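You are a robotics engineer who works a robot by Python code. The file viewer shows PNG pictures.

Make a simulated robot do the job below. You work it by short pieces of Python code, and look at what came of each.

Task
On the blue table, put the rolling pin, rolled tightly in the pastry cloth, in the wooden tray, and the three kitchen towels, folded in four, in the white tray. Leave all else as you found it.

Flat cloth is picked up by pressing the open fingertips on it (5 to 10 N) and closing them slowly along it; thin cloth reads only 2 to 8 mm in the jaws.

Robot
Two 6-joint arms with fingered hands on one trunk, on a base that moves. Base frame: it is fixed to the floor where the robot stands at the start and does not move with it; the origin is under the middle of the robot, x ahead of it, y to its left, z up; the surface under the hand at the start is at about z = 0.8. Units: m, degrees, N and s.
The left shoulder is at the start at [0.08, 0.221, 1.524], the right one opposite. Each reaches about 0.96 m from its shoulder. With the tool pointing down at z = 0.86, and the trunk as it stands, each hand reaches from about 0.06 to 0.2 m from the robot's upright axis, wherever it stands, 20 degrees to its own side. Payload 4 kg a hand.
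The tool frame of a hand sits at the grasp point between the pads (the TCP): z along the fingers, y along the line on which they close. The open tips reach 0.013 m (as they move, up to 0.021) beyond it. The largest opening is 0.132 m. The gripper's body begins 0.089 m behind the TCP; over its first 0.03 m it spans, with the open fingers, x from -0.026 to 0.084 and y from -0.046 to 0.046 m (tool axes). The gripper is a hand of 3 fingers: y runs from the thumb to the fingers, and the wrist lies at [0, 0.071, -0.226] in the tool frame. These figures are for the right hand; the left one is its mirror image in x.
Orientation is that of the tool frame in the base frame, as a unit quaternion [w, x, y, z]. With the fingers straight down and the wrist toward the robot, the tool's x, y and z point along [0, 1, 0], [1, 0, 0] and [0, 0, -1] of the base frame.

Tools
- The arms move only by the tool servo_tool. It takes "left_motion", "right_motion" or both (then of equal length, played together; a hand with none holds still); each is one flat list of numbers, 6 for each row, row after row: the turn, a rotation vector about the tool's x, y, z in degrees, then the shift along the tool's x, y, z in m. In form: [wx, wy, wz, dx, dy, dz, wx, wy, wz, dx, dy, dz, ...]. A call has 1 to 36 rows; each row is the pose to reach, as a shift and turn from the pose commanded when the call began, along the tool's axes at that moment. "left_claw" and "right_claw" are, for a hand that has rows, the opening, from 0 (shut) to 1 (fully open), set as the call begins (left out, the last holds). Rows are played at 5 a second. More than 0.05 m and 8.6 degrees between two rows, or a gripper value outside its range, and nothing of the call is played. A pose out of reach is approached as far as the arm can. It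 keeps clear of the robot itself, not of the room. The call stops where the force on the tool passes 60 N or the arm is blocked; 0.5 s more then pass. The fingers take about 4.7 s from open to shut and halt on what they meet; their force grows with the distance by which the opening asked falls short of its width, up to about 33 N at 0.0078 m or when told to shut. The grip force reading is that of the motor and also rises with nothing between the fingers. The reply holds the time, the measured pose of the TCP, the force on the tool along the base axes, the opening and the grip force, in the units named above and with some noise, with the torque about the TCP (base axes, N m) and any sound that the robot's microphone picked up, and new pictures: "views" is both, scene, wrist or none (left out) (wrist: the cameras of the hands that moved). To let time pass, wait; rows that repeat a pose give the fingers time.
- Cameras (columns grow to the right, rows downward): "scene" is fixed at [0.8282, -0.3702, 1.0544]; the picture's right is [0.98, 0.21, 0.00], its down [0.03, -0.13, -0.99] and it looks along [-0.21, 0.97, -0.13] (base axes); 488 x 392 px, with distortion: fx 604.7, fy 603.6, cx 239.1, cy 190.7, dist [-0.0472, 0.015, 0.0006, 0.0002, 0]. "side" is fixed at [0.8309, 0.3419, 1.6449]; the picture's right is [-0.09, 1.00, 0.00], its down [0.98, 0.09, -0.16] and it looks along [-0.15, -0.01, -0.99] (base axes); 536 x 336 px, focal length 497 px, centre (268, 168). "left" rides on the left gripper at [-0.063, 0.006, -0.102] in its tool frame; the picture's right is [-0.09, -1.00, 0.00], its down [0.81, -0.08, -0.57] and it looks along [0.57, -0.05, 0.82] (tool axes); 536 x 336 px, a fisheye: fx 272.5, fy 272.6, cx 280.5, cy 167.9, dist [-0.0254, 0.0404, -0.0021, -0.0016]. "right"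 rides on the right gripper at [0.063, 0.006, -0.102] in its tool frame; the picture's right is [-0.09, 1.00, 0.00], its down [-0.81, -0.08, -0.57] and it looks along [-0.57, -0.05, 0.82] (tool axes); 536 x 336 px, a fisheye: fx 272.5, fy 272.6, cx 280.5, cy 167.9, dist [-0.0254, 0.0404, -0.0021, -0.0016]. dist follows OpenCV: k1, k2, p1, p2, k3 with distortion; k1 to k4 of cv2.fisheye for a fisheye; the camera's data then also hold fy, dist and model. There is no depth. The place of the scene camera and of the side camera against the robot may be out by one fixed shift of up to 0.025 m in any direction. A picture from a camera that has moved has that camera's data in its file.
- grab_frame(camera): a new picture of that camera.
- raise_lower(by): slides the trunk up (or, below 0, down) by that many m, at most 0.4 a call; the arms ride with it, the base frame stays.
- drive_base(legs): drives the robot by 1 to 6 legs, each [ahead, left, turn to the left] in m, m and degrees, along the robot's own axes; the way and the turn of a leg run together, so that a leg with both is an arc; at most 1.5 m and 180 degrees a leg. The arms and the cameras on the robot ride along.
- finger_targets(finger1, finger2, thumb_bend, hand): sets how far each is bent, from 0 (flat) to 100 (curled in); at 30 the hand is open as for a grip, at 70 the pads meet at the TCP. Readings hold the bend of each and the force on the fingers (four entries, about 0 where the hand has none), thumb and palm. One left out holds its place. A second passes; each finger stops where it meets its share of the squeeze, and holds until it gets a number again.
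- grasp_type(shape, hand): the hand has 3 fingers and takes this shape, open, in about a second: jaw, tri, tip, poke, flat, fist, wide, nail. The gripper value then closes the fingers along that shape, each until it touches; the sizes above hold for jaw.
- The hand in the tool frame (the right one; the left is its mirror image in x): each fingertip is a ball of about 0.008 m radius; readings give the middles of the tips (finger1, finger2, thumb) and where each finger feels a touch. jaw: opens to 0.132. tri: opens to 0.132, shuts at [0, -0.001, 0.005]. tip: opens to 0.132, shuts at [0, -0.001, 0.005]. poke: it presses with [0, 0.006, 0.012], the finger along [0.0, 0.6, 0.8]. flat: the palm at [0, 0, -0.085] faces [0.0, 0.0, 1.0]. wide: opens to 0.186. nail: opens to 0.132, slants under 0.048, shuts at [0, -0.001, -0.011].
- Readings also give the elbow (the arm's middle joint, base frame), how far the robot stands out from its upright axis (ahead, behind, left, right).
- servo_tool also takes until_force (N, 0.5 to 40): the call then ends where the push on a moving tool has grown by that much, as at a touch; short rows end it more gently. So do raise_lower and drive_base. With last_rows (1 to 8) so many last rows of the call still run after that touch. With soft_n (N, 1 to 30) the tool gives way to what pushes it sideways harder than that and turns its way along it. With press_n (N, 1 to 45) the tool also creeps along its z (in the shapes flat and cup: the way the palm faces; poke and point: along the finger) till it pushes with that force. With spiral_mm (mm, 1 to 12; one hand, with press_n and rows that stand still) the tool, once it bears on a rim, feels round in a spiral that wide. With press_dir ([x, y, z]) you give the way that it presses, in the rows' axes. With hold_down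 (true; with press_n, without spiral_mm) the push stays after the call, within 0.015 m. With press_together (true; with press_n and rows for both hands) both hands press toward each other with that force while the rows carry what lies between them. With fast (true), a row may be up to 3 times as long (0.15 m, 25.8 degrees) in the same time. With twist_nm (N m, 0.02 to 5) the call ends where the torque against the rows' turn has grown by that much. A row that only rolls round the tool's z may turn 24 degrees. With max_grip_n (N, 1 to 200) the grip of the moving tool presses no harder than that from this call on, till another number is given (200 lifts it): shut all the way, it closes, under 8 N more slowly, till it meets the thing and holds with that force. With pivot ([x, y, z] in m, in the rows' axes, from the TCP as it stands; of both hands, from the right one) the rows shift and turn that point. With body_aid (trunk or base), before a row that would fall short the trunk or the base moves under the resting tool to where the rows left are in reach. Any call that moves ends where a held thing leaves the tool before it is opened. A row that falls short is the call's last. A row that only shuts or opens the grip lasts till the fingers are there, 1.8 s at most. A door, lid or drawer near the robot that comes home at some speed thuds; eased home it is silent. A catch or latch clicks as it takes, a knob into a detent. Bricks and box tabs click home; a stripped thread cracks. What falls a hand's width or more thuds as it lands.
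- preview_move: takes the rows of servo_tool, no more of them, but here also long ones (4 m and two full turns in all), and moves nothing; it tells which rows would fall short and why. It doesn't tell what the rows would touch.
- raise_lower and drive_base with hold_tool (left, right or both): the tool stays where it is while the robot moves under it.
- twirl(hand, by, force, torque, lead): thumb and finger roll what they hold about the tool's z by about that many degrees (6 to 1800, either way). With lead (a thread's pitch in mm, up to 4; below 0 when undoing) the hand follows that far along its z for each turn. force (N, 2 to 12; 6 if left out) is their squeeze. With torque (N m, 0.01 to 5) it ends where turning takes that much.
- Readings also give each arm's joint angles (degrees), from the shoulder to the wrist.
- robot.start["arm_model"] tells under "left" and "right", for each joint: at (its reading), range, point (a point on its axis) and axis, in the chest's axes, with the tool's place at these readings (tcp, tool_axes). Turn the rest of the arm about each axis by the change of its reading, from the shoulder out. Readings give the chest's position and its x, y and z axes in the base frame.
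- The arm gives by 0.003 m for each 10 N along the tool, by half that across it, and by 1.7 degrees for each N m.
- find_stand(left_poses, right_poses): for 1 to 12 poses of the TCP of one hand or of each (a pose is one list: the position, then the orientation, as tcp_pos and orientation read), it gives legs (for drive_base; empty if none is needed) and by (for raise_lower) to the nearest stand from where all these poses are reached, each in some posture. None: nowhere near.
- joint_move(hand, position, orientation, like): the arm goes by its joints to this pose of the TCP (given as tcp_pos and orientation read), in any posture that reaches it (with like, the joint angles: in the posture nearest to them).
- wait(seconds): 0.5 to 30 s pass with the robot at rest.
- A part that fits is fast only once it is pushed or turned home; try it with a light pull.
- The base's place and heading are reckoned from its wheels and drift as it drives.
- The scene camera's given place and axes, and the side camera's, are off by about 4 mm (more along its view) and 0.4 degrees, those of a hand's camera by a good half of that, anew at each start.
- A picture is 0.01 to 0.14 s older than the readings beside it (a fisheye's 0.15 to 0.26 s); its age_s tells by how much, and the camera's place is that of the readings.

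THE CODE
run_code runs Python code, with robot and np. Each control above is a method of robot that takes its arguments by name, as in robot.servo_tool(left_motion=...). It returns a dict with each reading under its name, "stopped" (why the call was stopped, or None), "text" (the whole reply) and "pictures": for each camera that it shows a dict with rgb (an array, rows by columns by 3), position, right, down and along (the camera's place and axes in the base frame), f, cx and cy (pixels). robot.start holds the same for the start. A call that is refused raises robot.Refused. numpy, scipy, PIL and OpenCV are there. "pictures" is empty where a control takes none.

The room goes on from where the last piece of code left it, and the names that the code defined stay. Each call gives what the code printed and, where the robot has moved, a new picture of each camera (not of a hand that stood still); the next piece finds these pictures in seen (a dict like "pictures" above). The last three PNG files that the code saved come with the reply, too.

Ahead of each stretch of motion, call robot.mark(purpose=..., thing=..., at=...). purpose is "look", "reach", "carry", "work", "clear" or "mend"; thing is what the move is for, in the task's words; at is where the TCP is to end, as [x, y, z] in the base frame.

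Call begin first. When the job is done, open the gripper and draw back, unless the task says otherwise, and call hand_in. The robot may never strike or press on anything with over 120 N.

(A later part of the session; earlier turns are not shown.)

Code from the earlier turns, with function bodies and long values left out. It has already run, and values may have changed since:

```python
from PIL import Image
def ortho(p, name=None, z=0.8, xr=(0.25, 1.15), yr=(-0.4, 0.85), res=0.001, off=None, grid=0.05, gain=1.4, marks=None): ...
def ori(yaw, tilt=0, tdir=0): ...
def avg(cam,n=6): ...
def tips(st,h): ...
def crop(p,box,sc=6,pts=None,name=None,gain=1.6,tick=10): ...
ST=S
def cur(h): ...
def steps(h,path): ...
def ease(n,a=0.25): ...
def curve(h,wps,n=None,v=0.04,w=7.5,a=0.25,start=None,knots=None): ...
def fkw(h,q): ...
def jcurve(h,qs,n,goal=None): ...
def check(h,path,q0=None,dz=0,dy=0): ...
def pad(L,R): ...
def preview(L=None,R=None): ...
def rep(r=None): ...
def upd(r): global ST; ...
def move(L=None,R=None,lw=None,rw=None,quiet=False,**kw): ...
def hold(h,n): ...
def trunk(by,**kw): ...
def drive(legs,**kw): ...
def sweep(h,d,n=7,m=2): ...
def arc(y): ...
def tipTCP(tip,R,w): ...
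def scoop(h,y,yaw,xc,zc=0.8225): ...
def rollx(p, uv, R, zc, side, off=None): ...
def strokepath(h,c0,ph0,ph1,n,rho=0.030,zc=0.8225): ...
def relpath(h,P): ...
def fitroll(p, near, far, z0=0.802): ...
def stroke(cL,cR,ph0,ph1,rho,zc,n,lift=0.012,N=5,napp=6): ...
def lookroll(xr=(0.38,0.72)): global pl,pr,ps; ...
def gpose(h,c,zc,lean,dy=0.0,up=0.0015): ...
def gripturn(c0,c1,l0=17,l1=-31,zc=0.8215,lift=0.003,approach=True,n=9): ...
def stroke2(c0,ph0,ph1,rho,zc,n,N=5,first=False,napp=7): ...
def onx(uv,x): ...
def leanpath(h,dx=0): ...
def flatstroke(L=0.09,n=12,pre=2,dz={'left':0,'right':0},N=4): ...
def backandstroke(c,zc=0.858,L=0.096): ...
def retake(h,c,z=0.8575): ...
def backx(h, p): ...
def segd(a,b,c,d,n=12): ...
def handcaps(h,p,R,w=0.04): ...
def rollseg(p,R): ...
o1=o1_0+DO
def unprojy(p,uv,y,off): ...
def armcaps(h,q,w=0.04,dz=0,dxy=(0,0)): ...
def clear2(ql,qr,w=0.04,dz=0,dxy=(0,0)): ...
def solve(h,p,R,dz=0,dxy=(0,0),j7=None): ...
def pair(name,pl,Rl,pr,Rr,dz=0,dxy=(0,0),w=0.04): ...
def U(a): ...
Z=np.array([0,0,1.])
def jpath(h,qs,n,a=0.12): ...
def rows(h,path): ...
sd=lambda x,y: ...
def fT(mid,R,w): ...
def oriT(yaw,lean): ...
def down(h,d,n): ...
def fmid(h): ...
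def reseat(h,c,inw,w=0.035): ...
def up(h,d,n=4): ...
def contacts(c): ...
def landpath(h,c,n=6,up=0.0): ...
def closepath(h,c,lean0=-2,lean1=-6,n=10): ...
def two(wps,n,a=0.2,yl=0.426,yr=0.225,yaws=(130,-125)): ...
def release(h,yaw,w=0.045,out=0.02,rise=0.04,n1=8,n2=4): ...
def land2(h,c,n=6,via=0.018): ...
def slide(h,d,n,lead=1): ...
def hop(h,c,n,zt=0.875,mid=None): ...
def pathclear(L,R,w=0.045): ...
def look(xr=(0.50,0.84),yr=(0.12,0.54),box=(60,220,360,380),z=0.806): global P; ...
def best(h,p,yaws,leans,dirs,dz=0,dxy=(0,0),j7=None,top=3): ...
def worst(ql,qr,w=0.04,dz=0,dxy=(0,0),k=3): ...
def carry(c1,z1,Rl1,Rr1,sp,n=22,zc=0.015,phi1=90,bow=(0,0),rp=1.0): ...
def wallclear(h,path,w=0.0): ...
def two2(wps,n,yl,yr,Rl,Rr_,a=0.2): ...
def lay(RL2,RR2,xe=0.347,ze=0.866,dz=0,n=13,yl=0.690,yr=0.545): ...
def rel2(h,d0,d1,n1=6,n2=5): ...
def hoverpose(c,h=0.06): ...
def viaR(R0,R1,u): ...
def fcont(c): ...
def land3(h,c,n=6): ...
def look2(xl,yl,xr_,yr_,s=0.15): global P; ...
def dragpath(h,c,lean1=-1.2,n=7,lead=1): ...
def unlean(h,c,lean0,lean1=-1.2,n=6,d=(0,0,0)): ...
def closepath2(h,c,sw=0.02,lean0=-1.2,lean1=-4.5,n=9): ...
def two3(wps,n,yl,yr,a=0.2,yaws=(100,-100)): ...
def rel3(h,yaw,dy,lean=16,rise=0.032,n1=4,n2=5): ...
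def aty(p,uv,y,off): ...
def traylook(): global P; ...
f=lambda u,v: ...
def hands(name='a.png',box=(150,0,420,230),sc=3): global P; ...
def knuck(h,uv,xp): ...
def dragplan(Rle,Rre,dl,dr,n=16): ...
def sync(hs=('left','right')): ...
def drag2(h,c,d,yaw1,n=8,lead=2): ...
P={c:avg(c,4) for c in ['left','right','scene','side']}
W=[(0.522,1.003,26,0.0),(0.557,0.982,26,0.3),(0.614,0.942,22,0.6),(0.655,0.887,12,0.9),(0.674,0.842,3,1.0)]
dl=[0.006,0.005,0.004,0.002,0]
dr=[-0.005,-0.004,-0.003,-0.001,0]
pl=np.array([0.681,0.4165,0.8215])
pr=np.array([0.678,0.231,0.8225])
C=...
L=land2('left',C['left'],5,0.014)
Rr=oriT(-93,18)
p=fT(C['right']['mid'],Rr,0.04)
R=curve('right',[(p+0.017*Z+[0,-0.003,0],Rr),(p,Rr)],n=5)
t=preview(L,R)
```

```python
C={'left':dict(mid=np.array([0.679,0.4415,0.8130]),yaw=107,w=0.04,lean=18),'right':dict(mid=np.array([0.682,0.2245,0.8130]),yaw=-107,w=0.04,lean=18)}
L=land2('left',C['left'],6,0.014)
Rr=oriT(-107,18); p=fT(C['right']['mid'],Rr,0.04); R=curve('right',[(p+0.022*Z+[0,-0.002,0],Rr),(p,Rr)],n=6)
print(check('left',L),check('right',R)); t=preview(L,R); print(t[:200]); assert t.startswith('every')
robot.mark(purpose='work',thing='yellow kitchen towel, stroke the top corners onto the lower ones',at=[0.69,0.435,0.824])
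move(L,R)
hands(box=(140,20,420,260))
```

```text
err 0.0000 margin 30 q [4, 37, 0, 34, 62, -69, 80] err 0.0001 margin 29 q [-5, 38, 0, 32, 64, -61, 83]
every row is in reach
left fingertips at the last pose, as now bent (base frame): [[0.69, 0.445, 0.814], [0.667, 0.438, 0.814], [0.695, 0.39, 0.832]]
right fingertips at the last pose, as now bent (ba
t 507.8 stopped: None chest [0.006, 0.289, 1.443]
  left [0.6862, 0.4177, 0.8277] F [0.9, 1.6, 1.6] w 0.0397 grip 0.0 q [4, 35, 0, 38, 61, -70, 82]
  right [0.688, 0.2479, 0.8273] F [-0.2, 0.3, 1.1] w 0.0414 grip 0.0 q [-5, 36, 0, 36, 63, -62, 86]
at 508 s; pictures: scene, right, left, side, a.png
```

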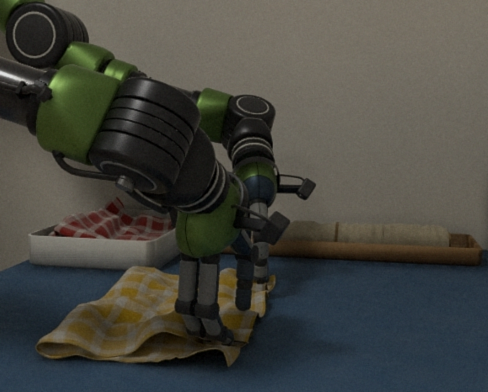

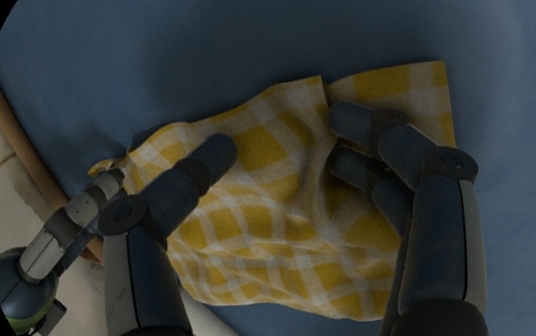

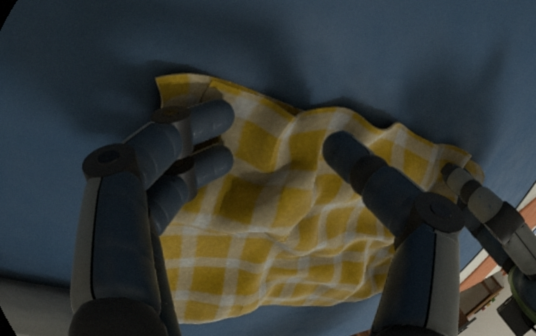

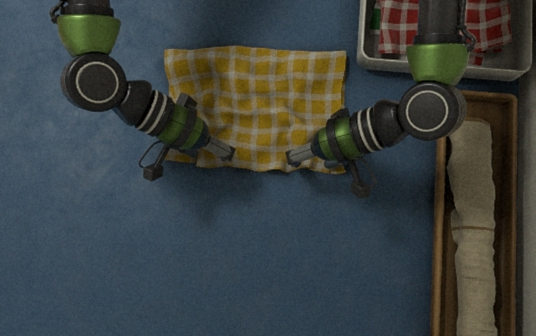

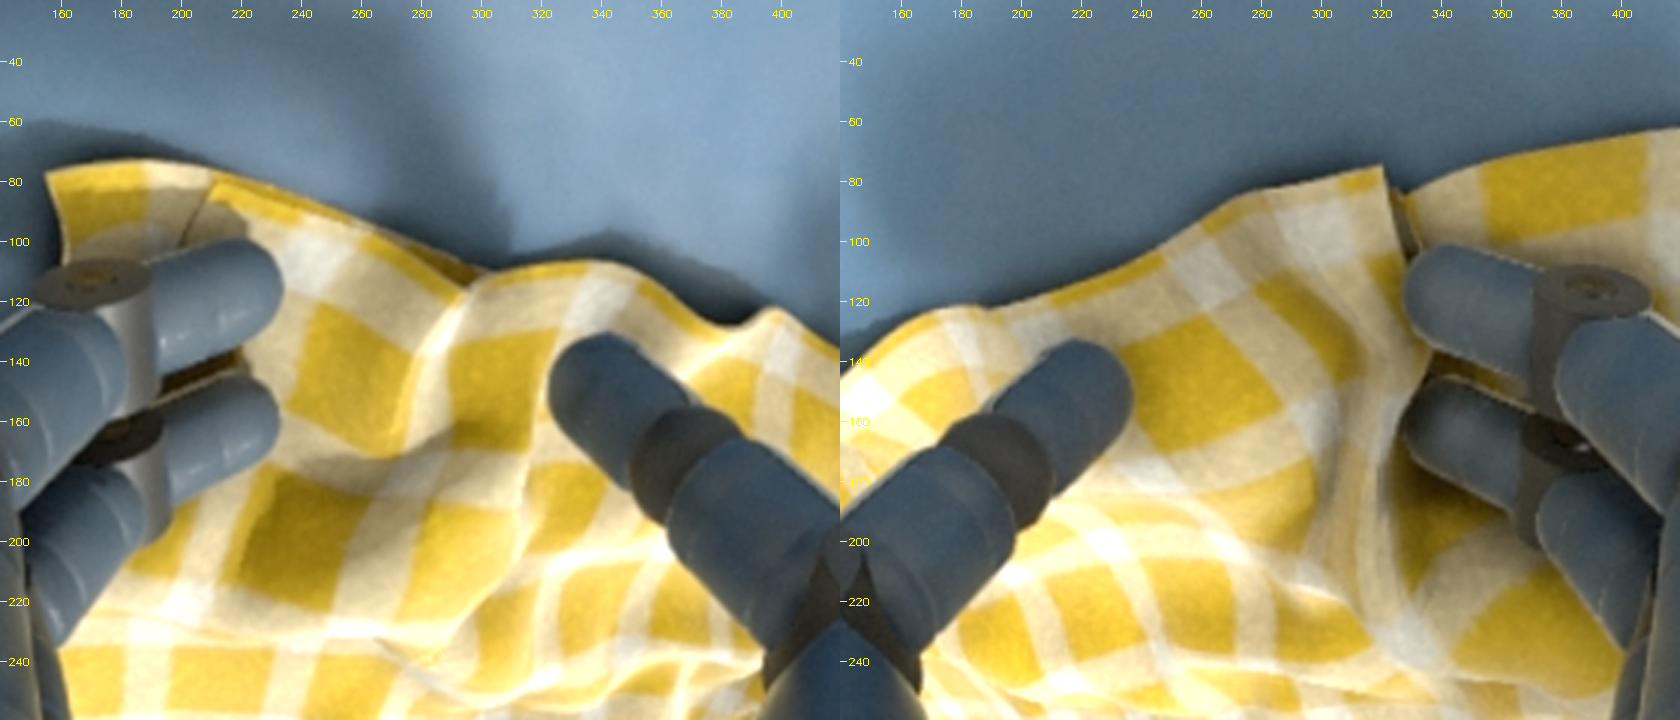

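```python
p,Rr=cur('right'); pl,Rl=cur('left')
R=curve('right',[(p+[0,-0.001,0.016],Rr),(p+[0,0.008,0.028],Rr),(p+[0,0.017,0.022],Rr),(p+[0,0.014,0.010],Rr),(p+[0,0.009,0.0],Rr)],n=8,a=0.1)
move(None,R,quiet=True)
hands(box=(140,20,420,260))
```

```text
at 510 s; pictures: scene, right, side, a.png
```

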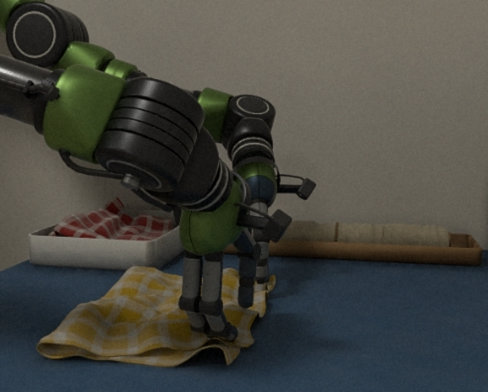

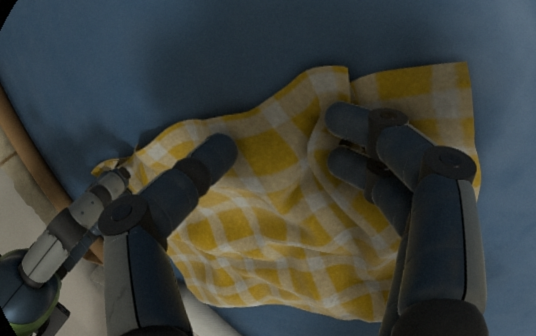

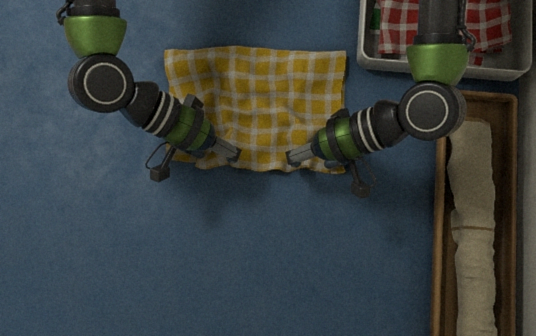

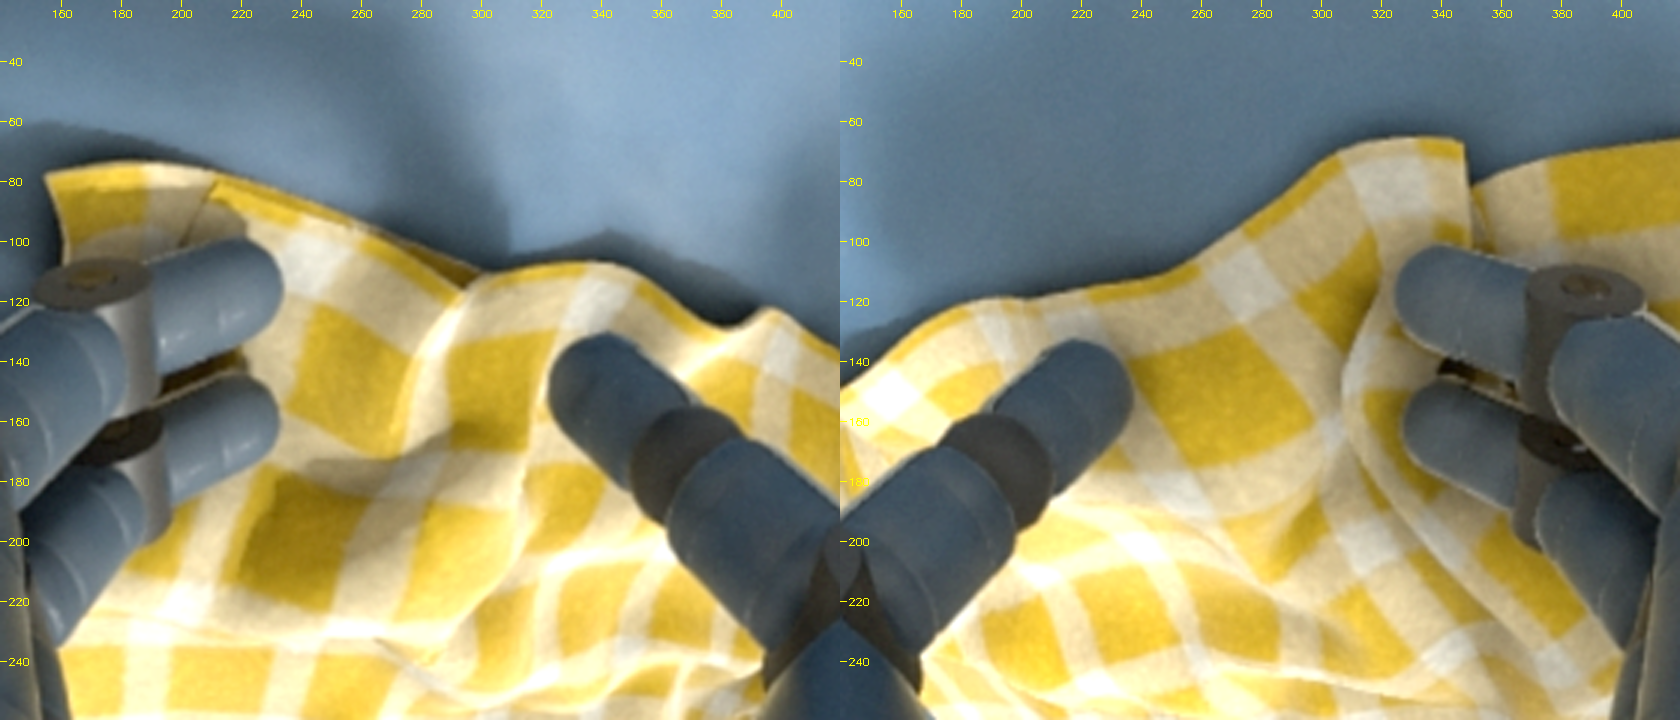

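```python
L=slide('left',[-0.002,0.019,0],7,2); R=slide('right',[-0.007,-0.053,0],7,2)
move(L,R,press_n=5,press_dir=[0,0.309,0.951])
print(np.round(tips(ST,'left'),4),np.round(tips(ST,'right'),4))
look(xr=(0.44,0.78),yr=(0.08,0.52),box=(0,220,320,392),z=0.808)
```

```text
t 512.6 stopped: None chest [0.005, 0.289, 1.443]
  left [0.6843, 0.4365, 0.8237] F [1.1, 0.2, 4.7] w 0.039 grip 0.0 q [6, 36, 0, 36, 62, -71, 80]
  right [0.6812, 0.2042, 0.8231] F [-0.5, 0.6, 2.9] w 0.0401 grip 0.1 q [0, 34, 0, 39, 62, -67, 84]
[[0.6883 0.4631 0.81  ]
 [0.6652 0.4548 0.8109]
 [0.6931 0.4092 0.8295]] [[0.6855 0.1779 0.8091]
 [0.6626 0.1863 0.8114]
 [0.6898 0.2321 0.8286]]
at 513 s; pictures: scene, right, left, side, a.png, b.png, c.png
```

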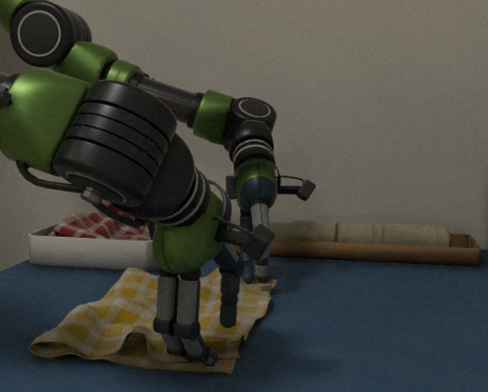

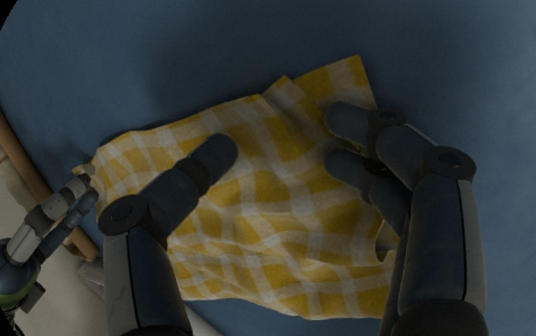

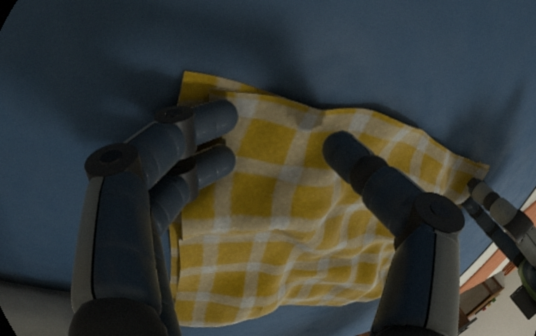

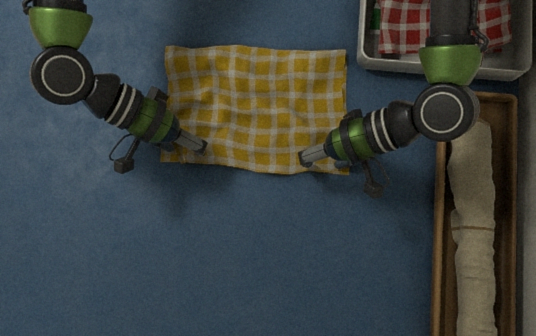

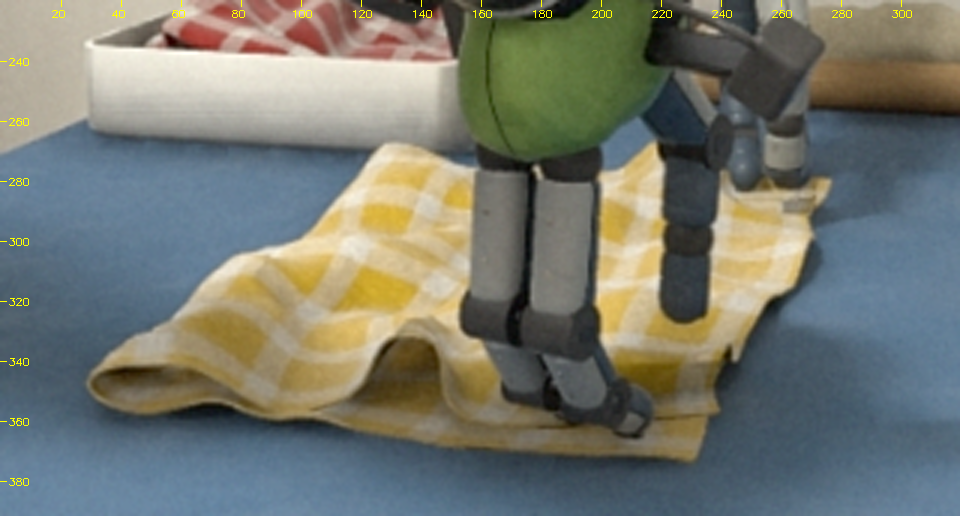

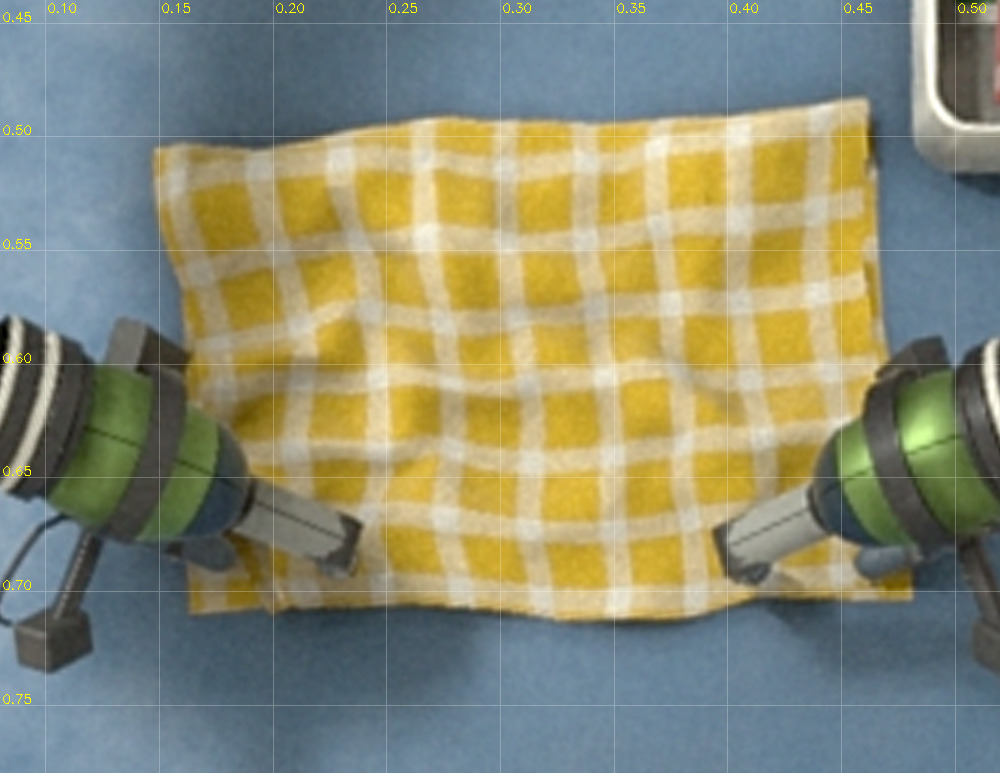

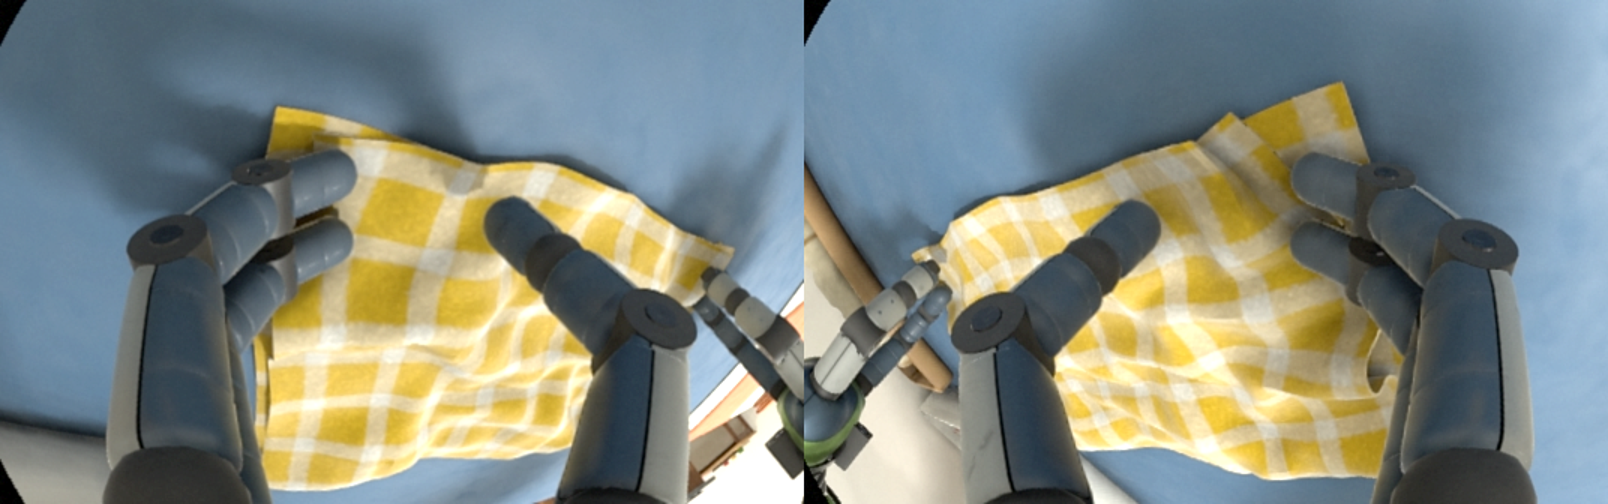

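```python
Rr_=avg('right',8); crop(Rr_,(200,40,420,280),5,name='a.png',gain=2,tick=20)
ortho(Rr_,'b.png',z=0.808,xr=(0.60,0.74),yr=(0.14,0.28),res=0.0002,grid=0.02,gain=2)
```

```text
at 513 s; pictures: a.png, b.png
```

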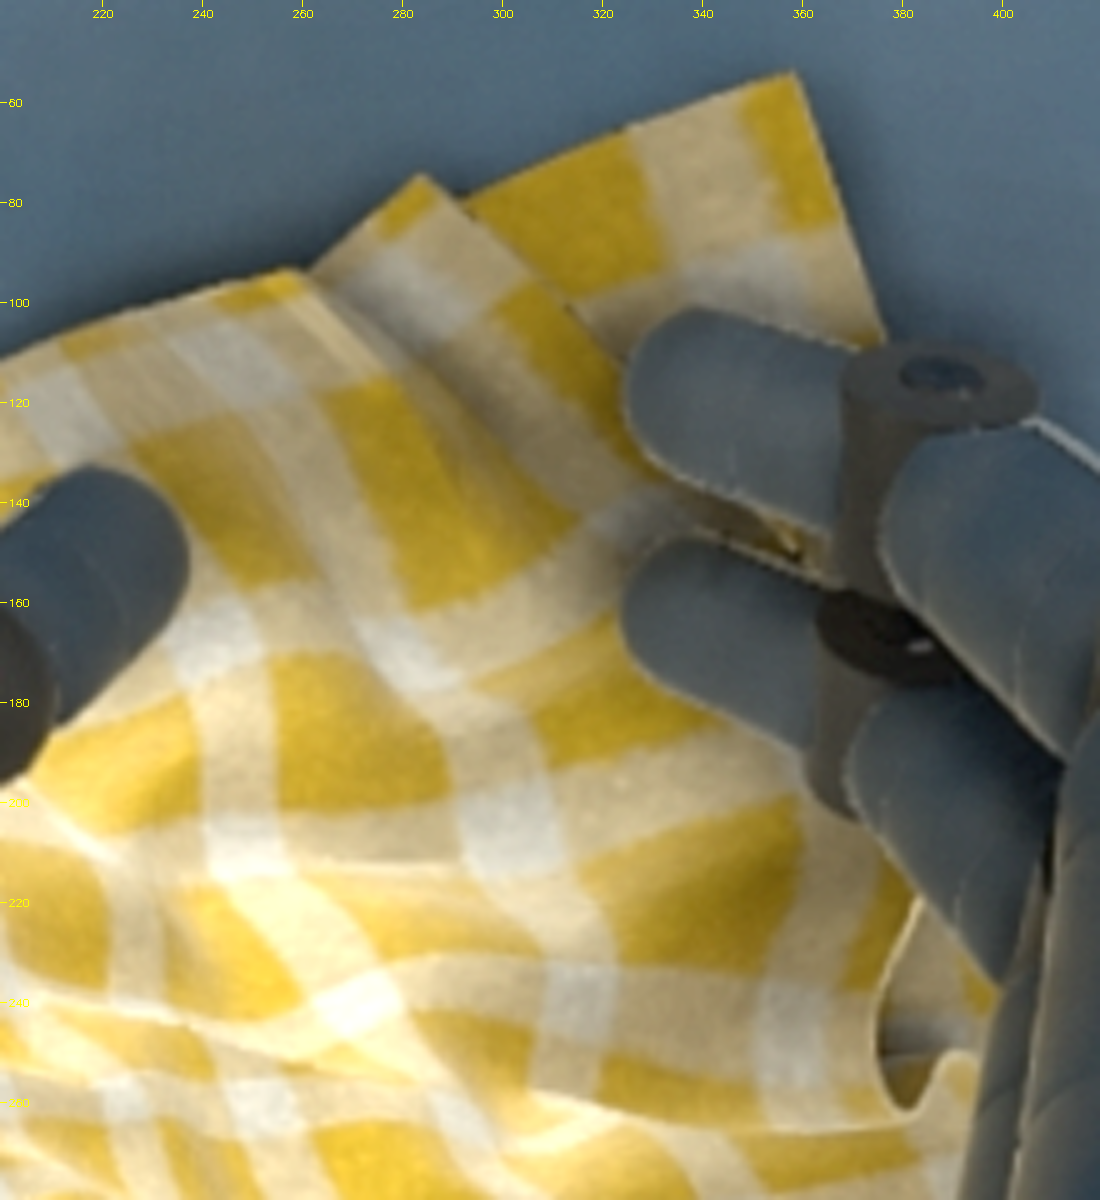

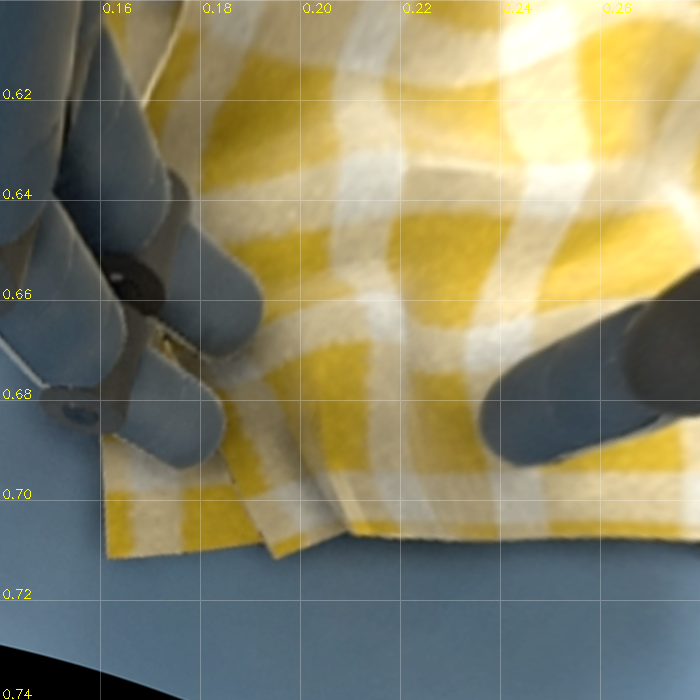

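```python
sync(('right',))
p,R0=cur('right'); Rr=ori(-100,22,38); offn=Rr@np.array([-0.012,0.028,0.005]); offf=Rr@np.array([0.012,0.028,0.005])
q=np.array([0.697,0.1975,0.8125]); e=q-offn; print(e,e+offf)
R=curve('right',[(p+[0.003,0,0.016],viaR(R0,Rr,0.15)),((p+e)/2+[0,0.004,0.022],viaR(R0,Rr,0.6)),(e+[0,0.003,0.012],Rr),(e,Rr)],n=9,a=0.15)
print(check('right',R),steps('right',R)); t=preview(None,R); assert t.startswith('every'),t
robot.mark(purpose='work',thing='yellow kitchen towel, draw the top right corner onto the lower one',at=(e+[0,-0.028,0]).round(3).tolist())
move(None,R,quiet=True)
P0=avg('right',3)
move(None,slide('right',[-0.002,-0.028,0],6,2),press_n=5,press_dir=(Rr.T@-Z).tolist())
print(np.round(tips(ST,'right'),4))
look(xr=(0.44,0.78),yr=(0.08,0.52),box=(0,220,320,392),z=0.808)
Image.fromarray(np.hstack([crop(P0,(200,40,440,280),3,gain=2,tick=20),crop(P['right'],(200,40,440,280),3,gain=2,tick=20)])).save('c.png')
```

```text
right cmd-meas [ 0.0004  0.0002 -0.0007]
[0.71054917 0.22054489 0.82793868] [0.71971391 0.19261251 0.81851586]
err 0.0000 margin 37 q [-3, 34, 0, 40, 62, -60, 71] (np.float64(0.009581503856011264), np.float64(2.3030446692154096))
t 517.3 stopped: None chest [0.004, 0.29, 1.443]
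  left [0.6841, 0.4374, 0.8244] F [0.3, 1.1, 6.0] w 0.039 grip 0.0 q [6, 36, 0, 36, 61, -71, 80]
  right [0.7072, 0.1933, 0.8248] F [-0.7, 2.5, 5.5] w 0.0405 grip 0.0 q [0, 32, 0, 43, 61, -63, 71]
[[0.7164 0.1649 0.8153]
 [0.6939 0.1729 0.8103]
 [0.7123 0.2222 0.8295]]
at 517 s; pictures: scene, right, side, a.png, b.png, c.png
```

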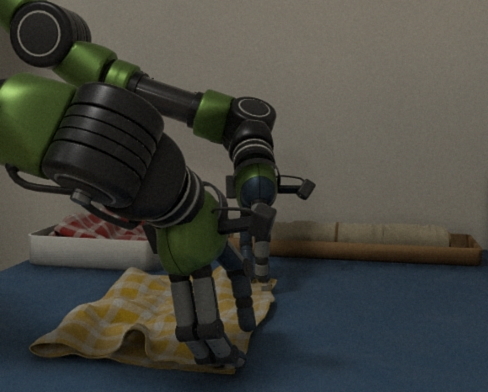

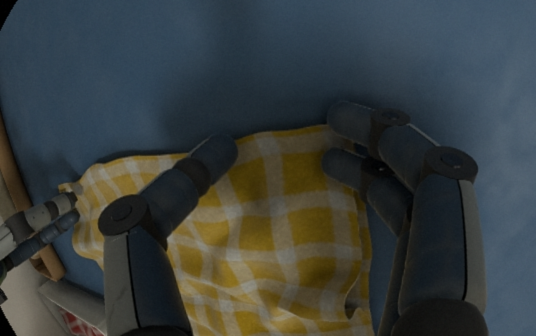

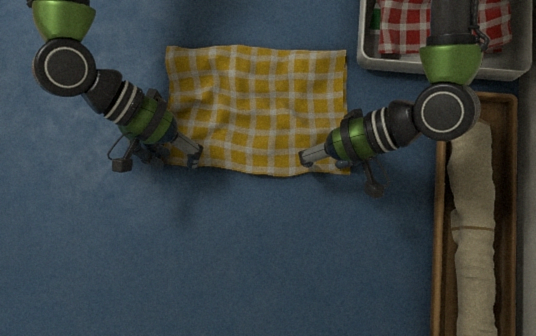

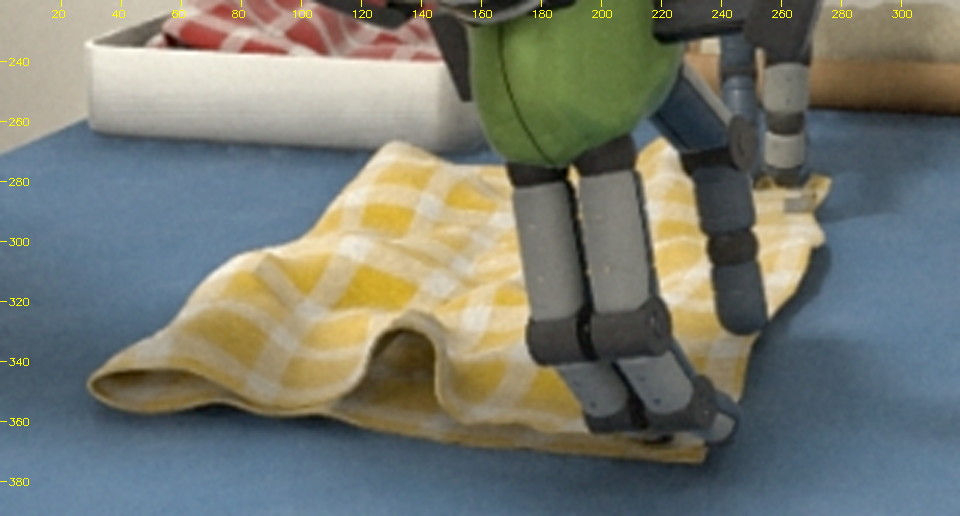

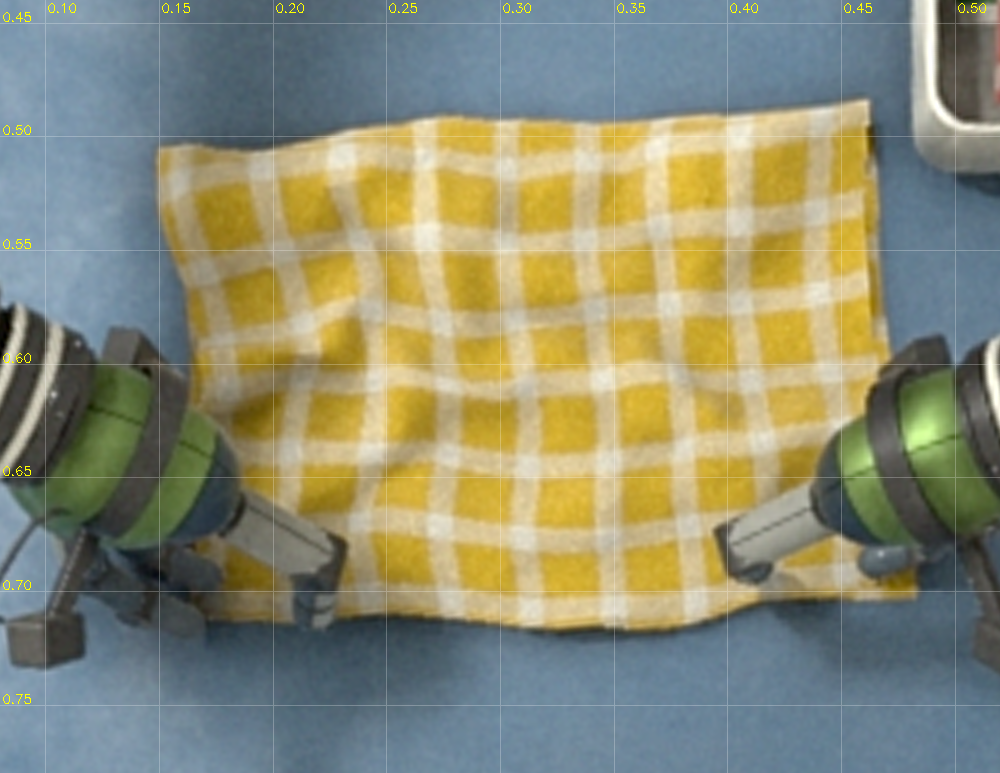

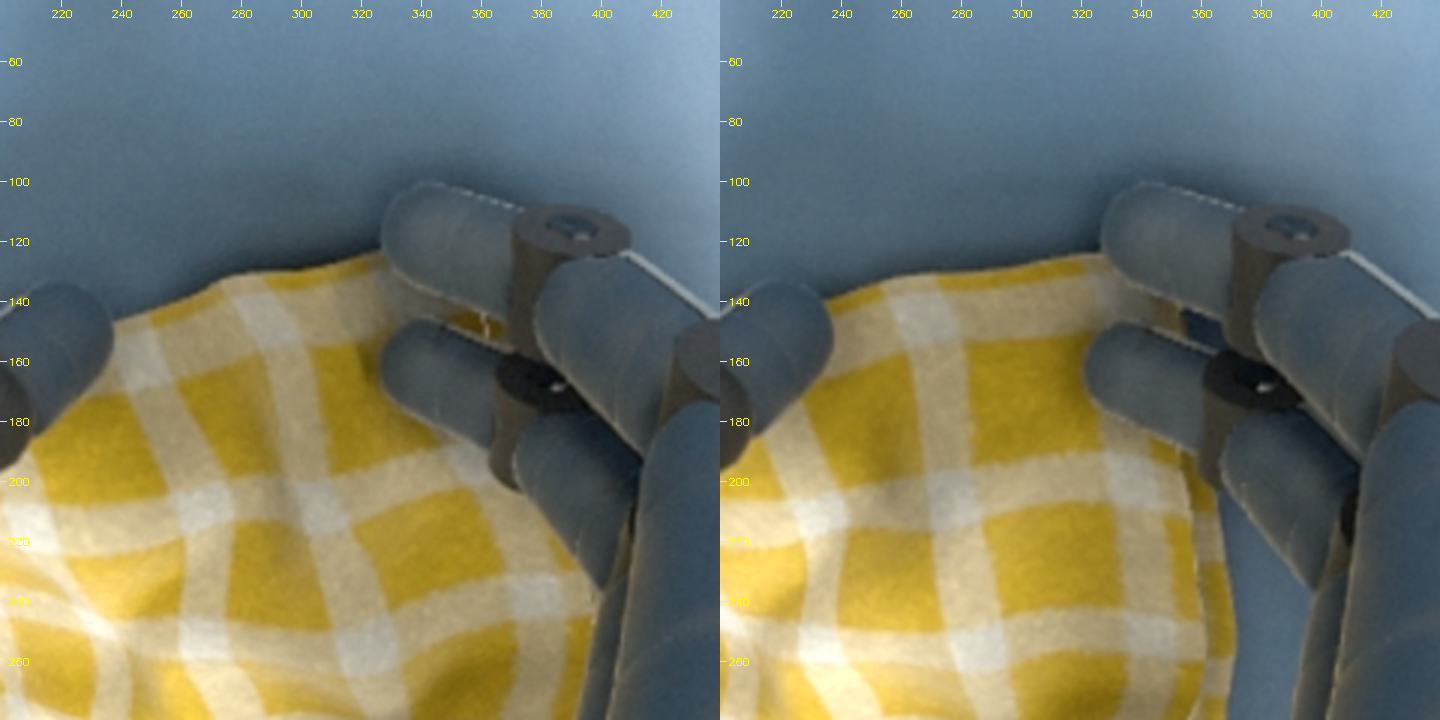

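```python
sync()
C={'left':dict(yaw=99,w=0.042,lean=-1),'right':dict(yaw=-90,w=0.042,lean=-1)}
tl=np.array([0.675,0.3185,0.819]); tr=np.array([0.528,0.3085,0.819])
mk=[]
for h,t in (('left',tl),('right',tr)):
    R=oriT(C[h]['yaw'],-1); C[h]['mid']=t+R@np.array([0,0.029,0.005]); mk+=fcont(C[h])+[t]
ortho(P['side'],'b.png',z=0.808,xr=(0.46,0.75),yr=(0.13,0.5),res=0.00035,off=o1,grid=0.02,gain=1.8,marks=mk)
pair('pinch',tl-0.005*Z,oriT(99,-3),tr-0.005*Z,oriT(-90,-3))
R=hop('right',C['right'],14,zt=0.872,mid=np.array([-0.03,-0.02,0]))
L=hop('left',C['left'],14,zt=0.855)
print(steps('left',L),steps('right',R),check('left',L),check('right',R),pathclear(L,R))
print(preview(L,R))
```

```text
left cmd-meas [-0.0002 -0.0008 -0.0023]
right cmd-meas [ 0.0008 -0.0003 -0.002 ]
pinch      L e0.001 m 10 [-13  51  12  43 -55  89] | R e0.000 m 40 [-22  17  71  35 -75 107] | clr 0.016 ymax 0.569
(np.float64(0.01440473910792871), np.float64(2.023955811832337)) (np.float64(0.027587014278596864), np.float64(2.7570337544757155)) err 0.0000 margin 19 q [-12, 46, 0, 21, 43, -60, 91] err 0.0000 margin 35 q [-21, 16, 0, 72, 37, -76, 106] [0.138 0.13  0.117 0.102 0.089 0.083 0.085 0.082 0.067 0.033 0.016 0.015
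 0.017 0.017]
every row is in reach
left fingertips at the last pose, as now bent (base frame): [[0.683, 0.348, 0.814], [0.659, 0.344, 0.815], [0.68, 0.29, 0.815]]
right fingertips at the last pose, as now bent (base frame): [[0.54, 0.28, 0.814], [0.516, 0.283, 0.814], [0.528, 0.338, 0.814]]
at 517 s; pictures: scene, side, b.png
```

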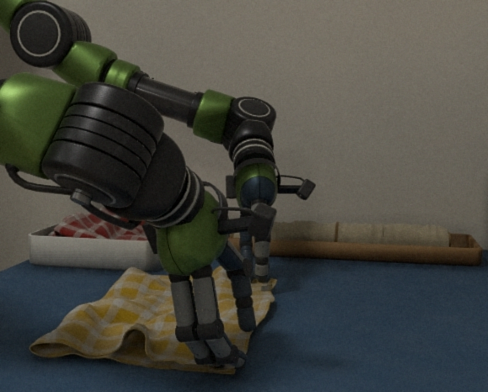

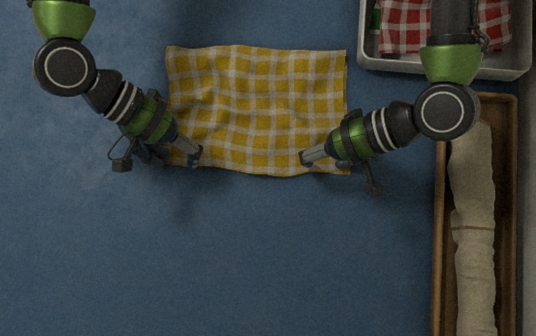

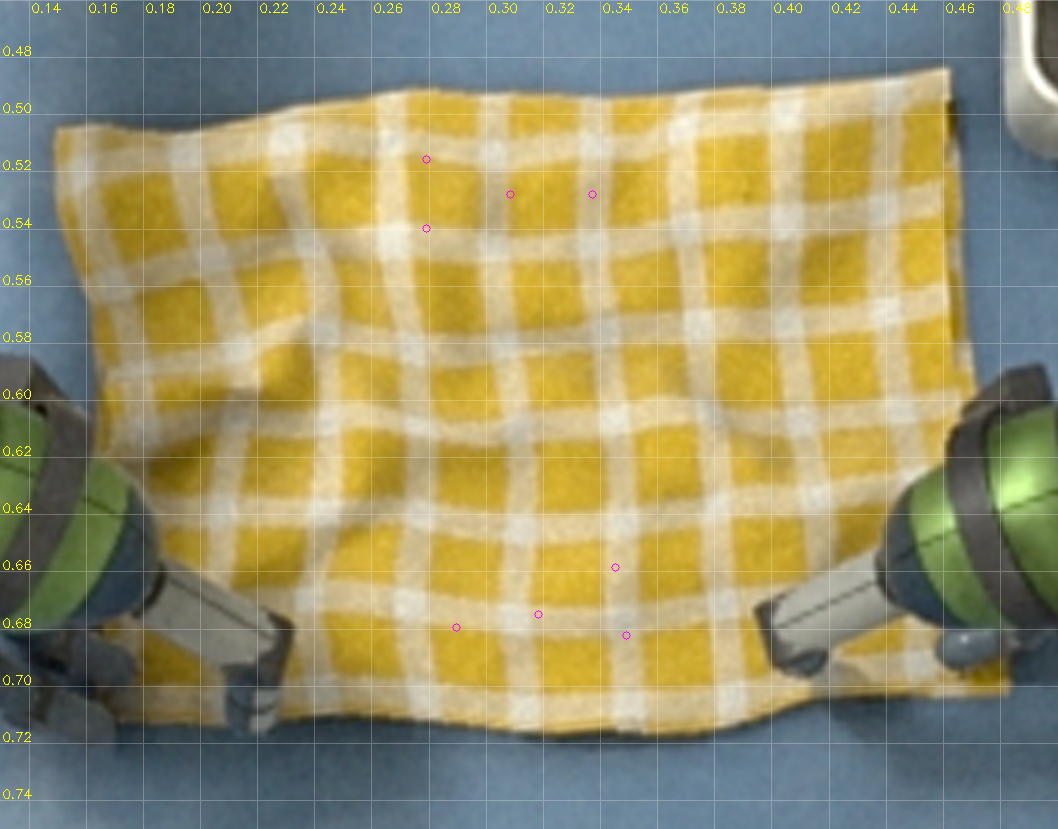

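```python
C={'left':dict(yaw=99,w=0.042,lean=-1),'right':dict(yaw=-91,w=0.042,lean=-1)}
tl=np.array([0.671,0.3175,0.819]); tr=np.array([0.526,0.3085,0.819])
for h,t in (('left',tl),('right',tr)):
    R=oriT(C[h]['yaw'],-1); C[h]['mid']=t+R@np.array([0,0.029,0.005])
R=hop('right',C['right'],14,zt=0.872,mid=np.array([-0.03,-0.02,0])); L=hop('left',C['left'],14,zt=0.855)
t=preview(L,R); assert t.startswith('every'),t
robot.mark(purpose='reach',thing='yellow kitchen towel, middle line for the second fold',at=tl.tolist())
move(L,R,lw=0.042,rw=0.042)
print(np.round(tips(ST,'left'),4),np.round(tips(ST,'right'),4))
look(xr=(0.44,0.78),yr=(0.08,0.52),box=(0,220,320,392),z=0.808)
```

```text
t 521.4 stopped: None chest [0.005, 0.289, 1.443]
  left [0.6718, 0.3175, 0.8195] F [-0.1, 0.8, 1.8] w 0.0409 grip 0.0 q [-12, 41, 0, 31, 41, -63, 95]
  right [0.5262, 0.3078, 0.8193] F [1.2, -0.3, 1.2] w 0.0418 grip 0.0 q [-21, 15, 0, 75, 37, -75, 107]
[[0.6798 0.3486 0.8141]
 [0.6556 0.3439 0.8141]
 [0.6764 0.2877 0.8154]] [[0.5376 0.2789 0.815 ]
 [0.5141 0.278  0.8132]
 [0.5269 0.3372 0.8151]]
at 521 s; pictures: scene, right, left, side, a.png, b.png, c.png
```

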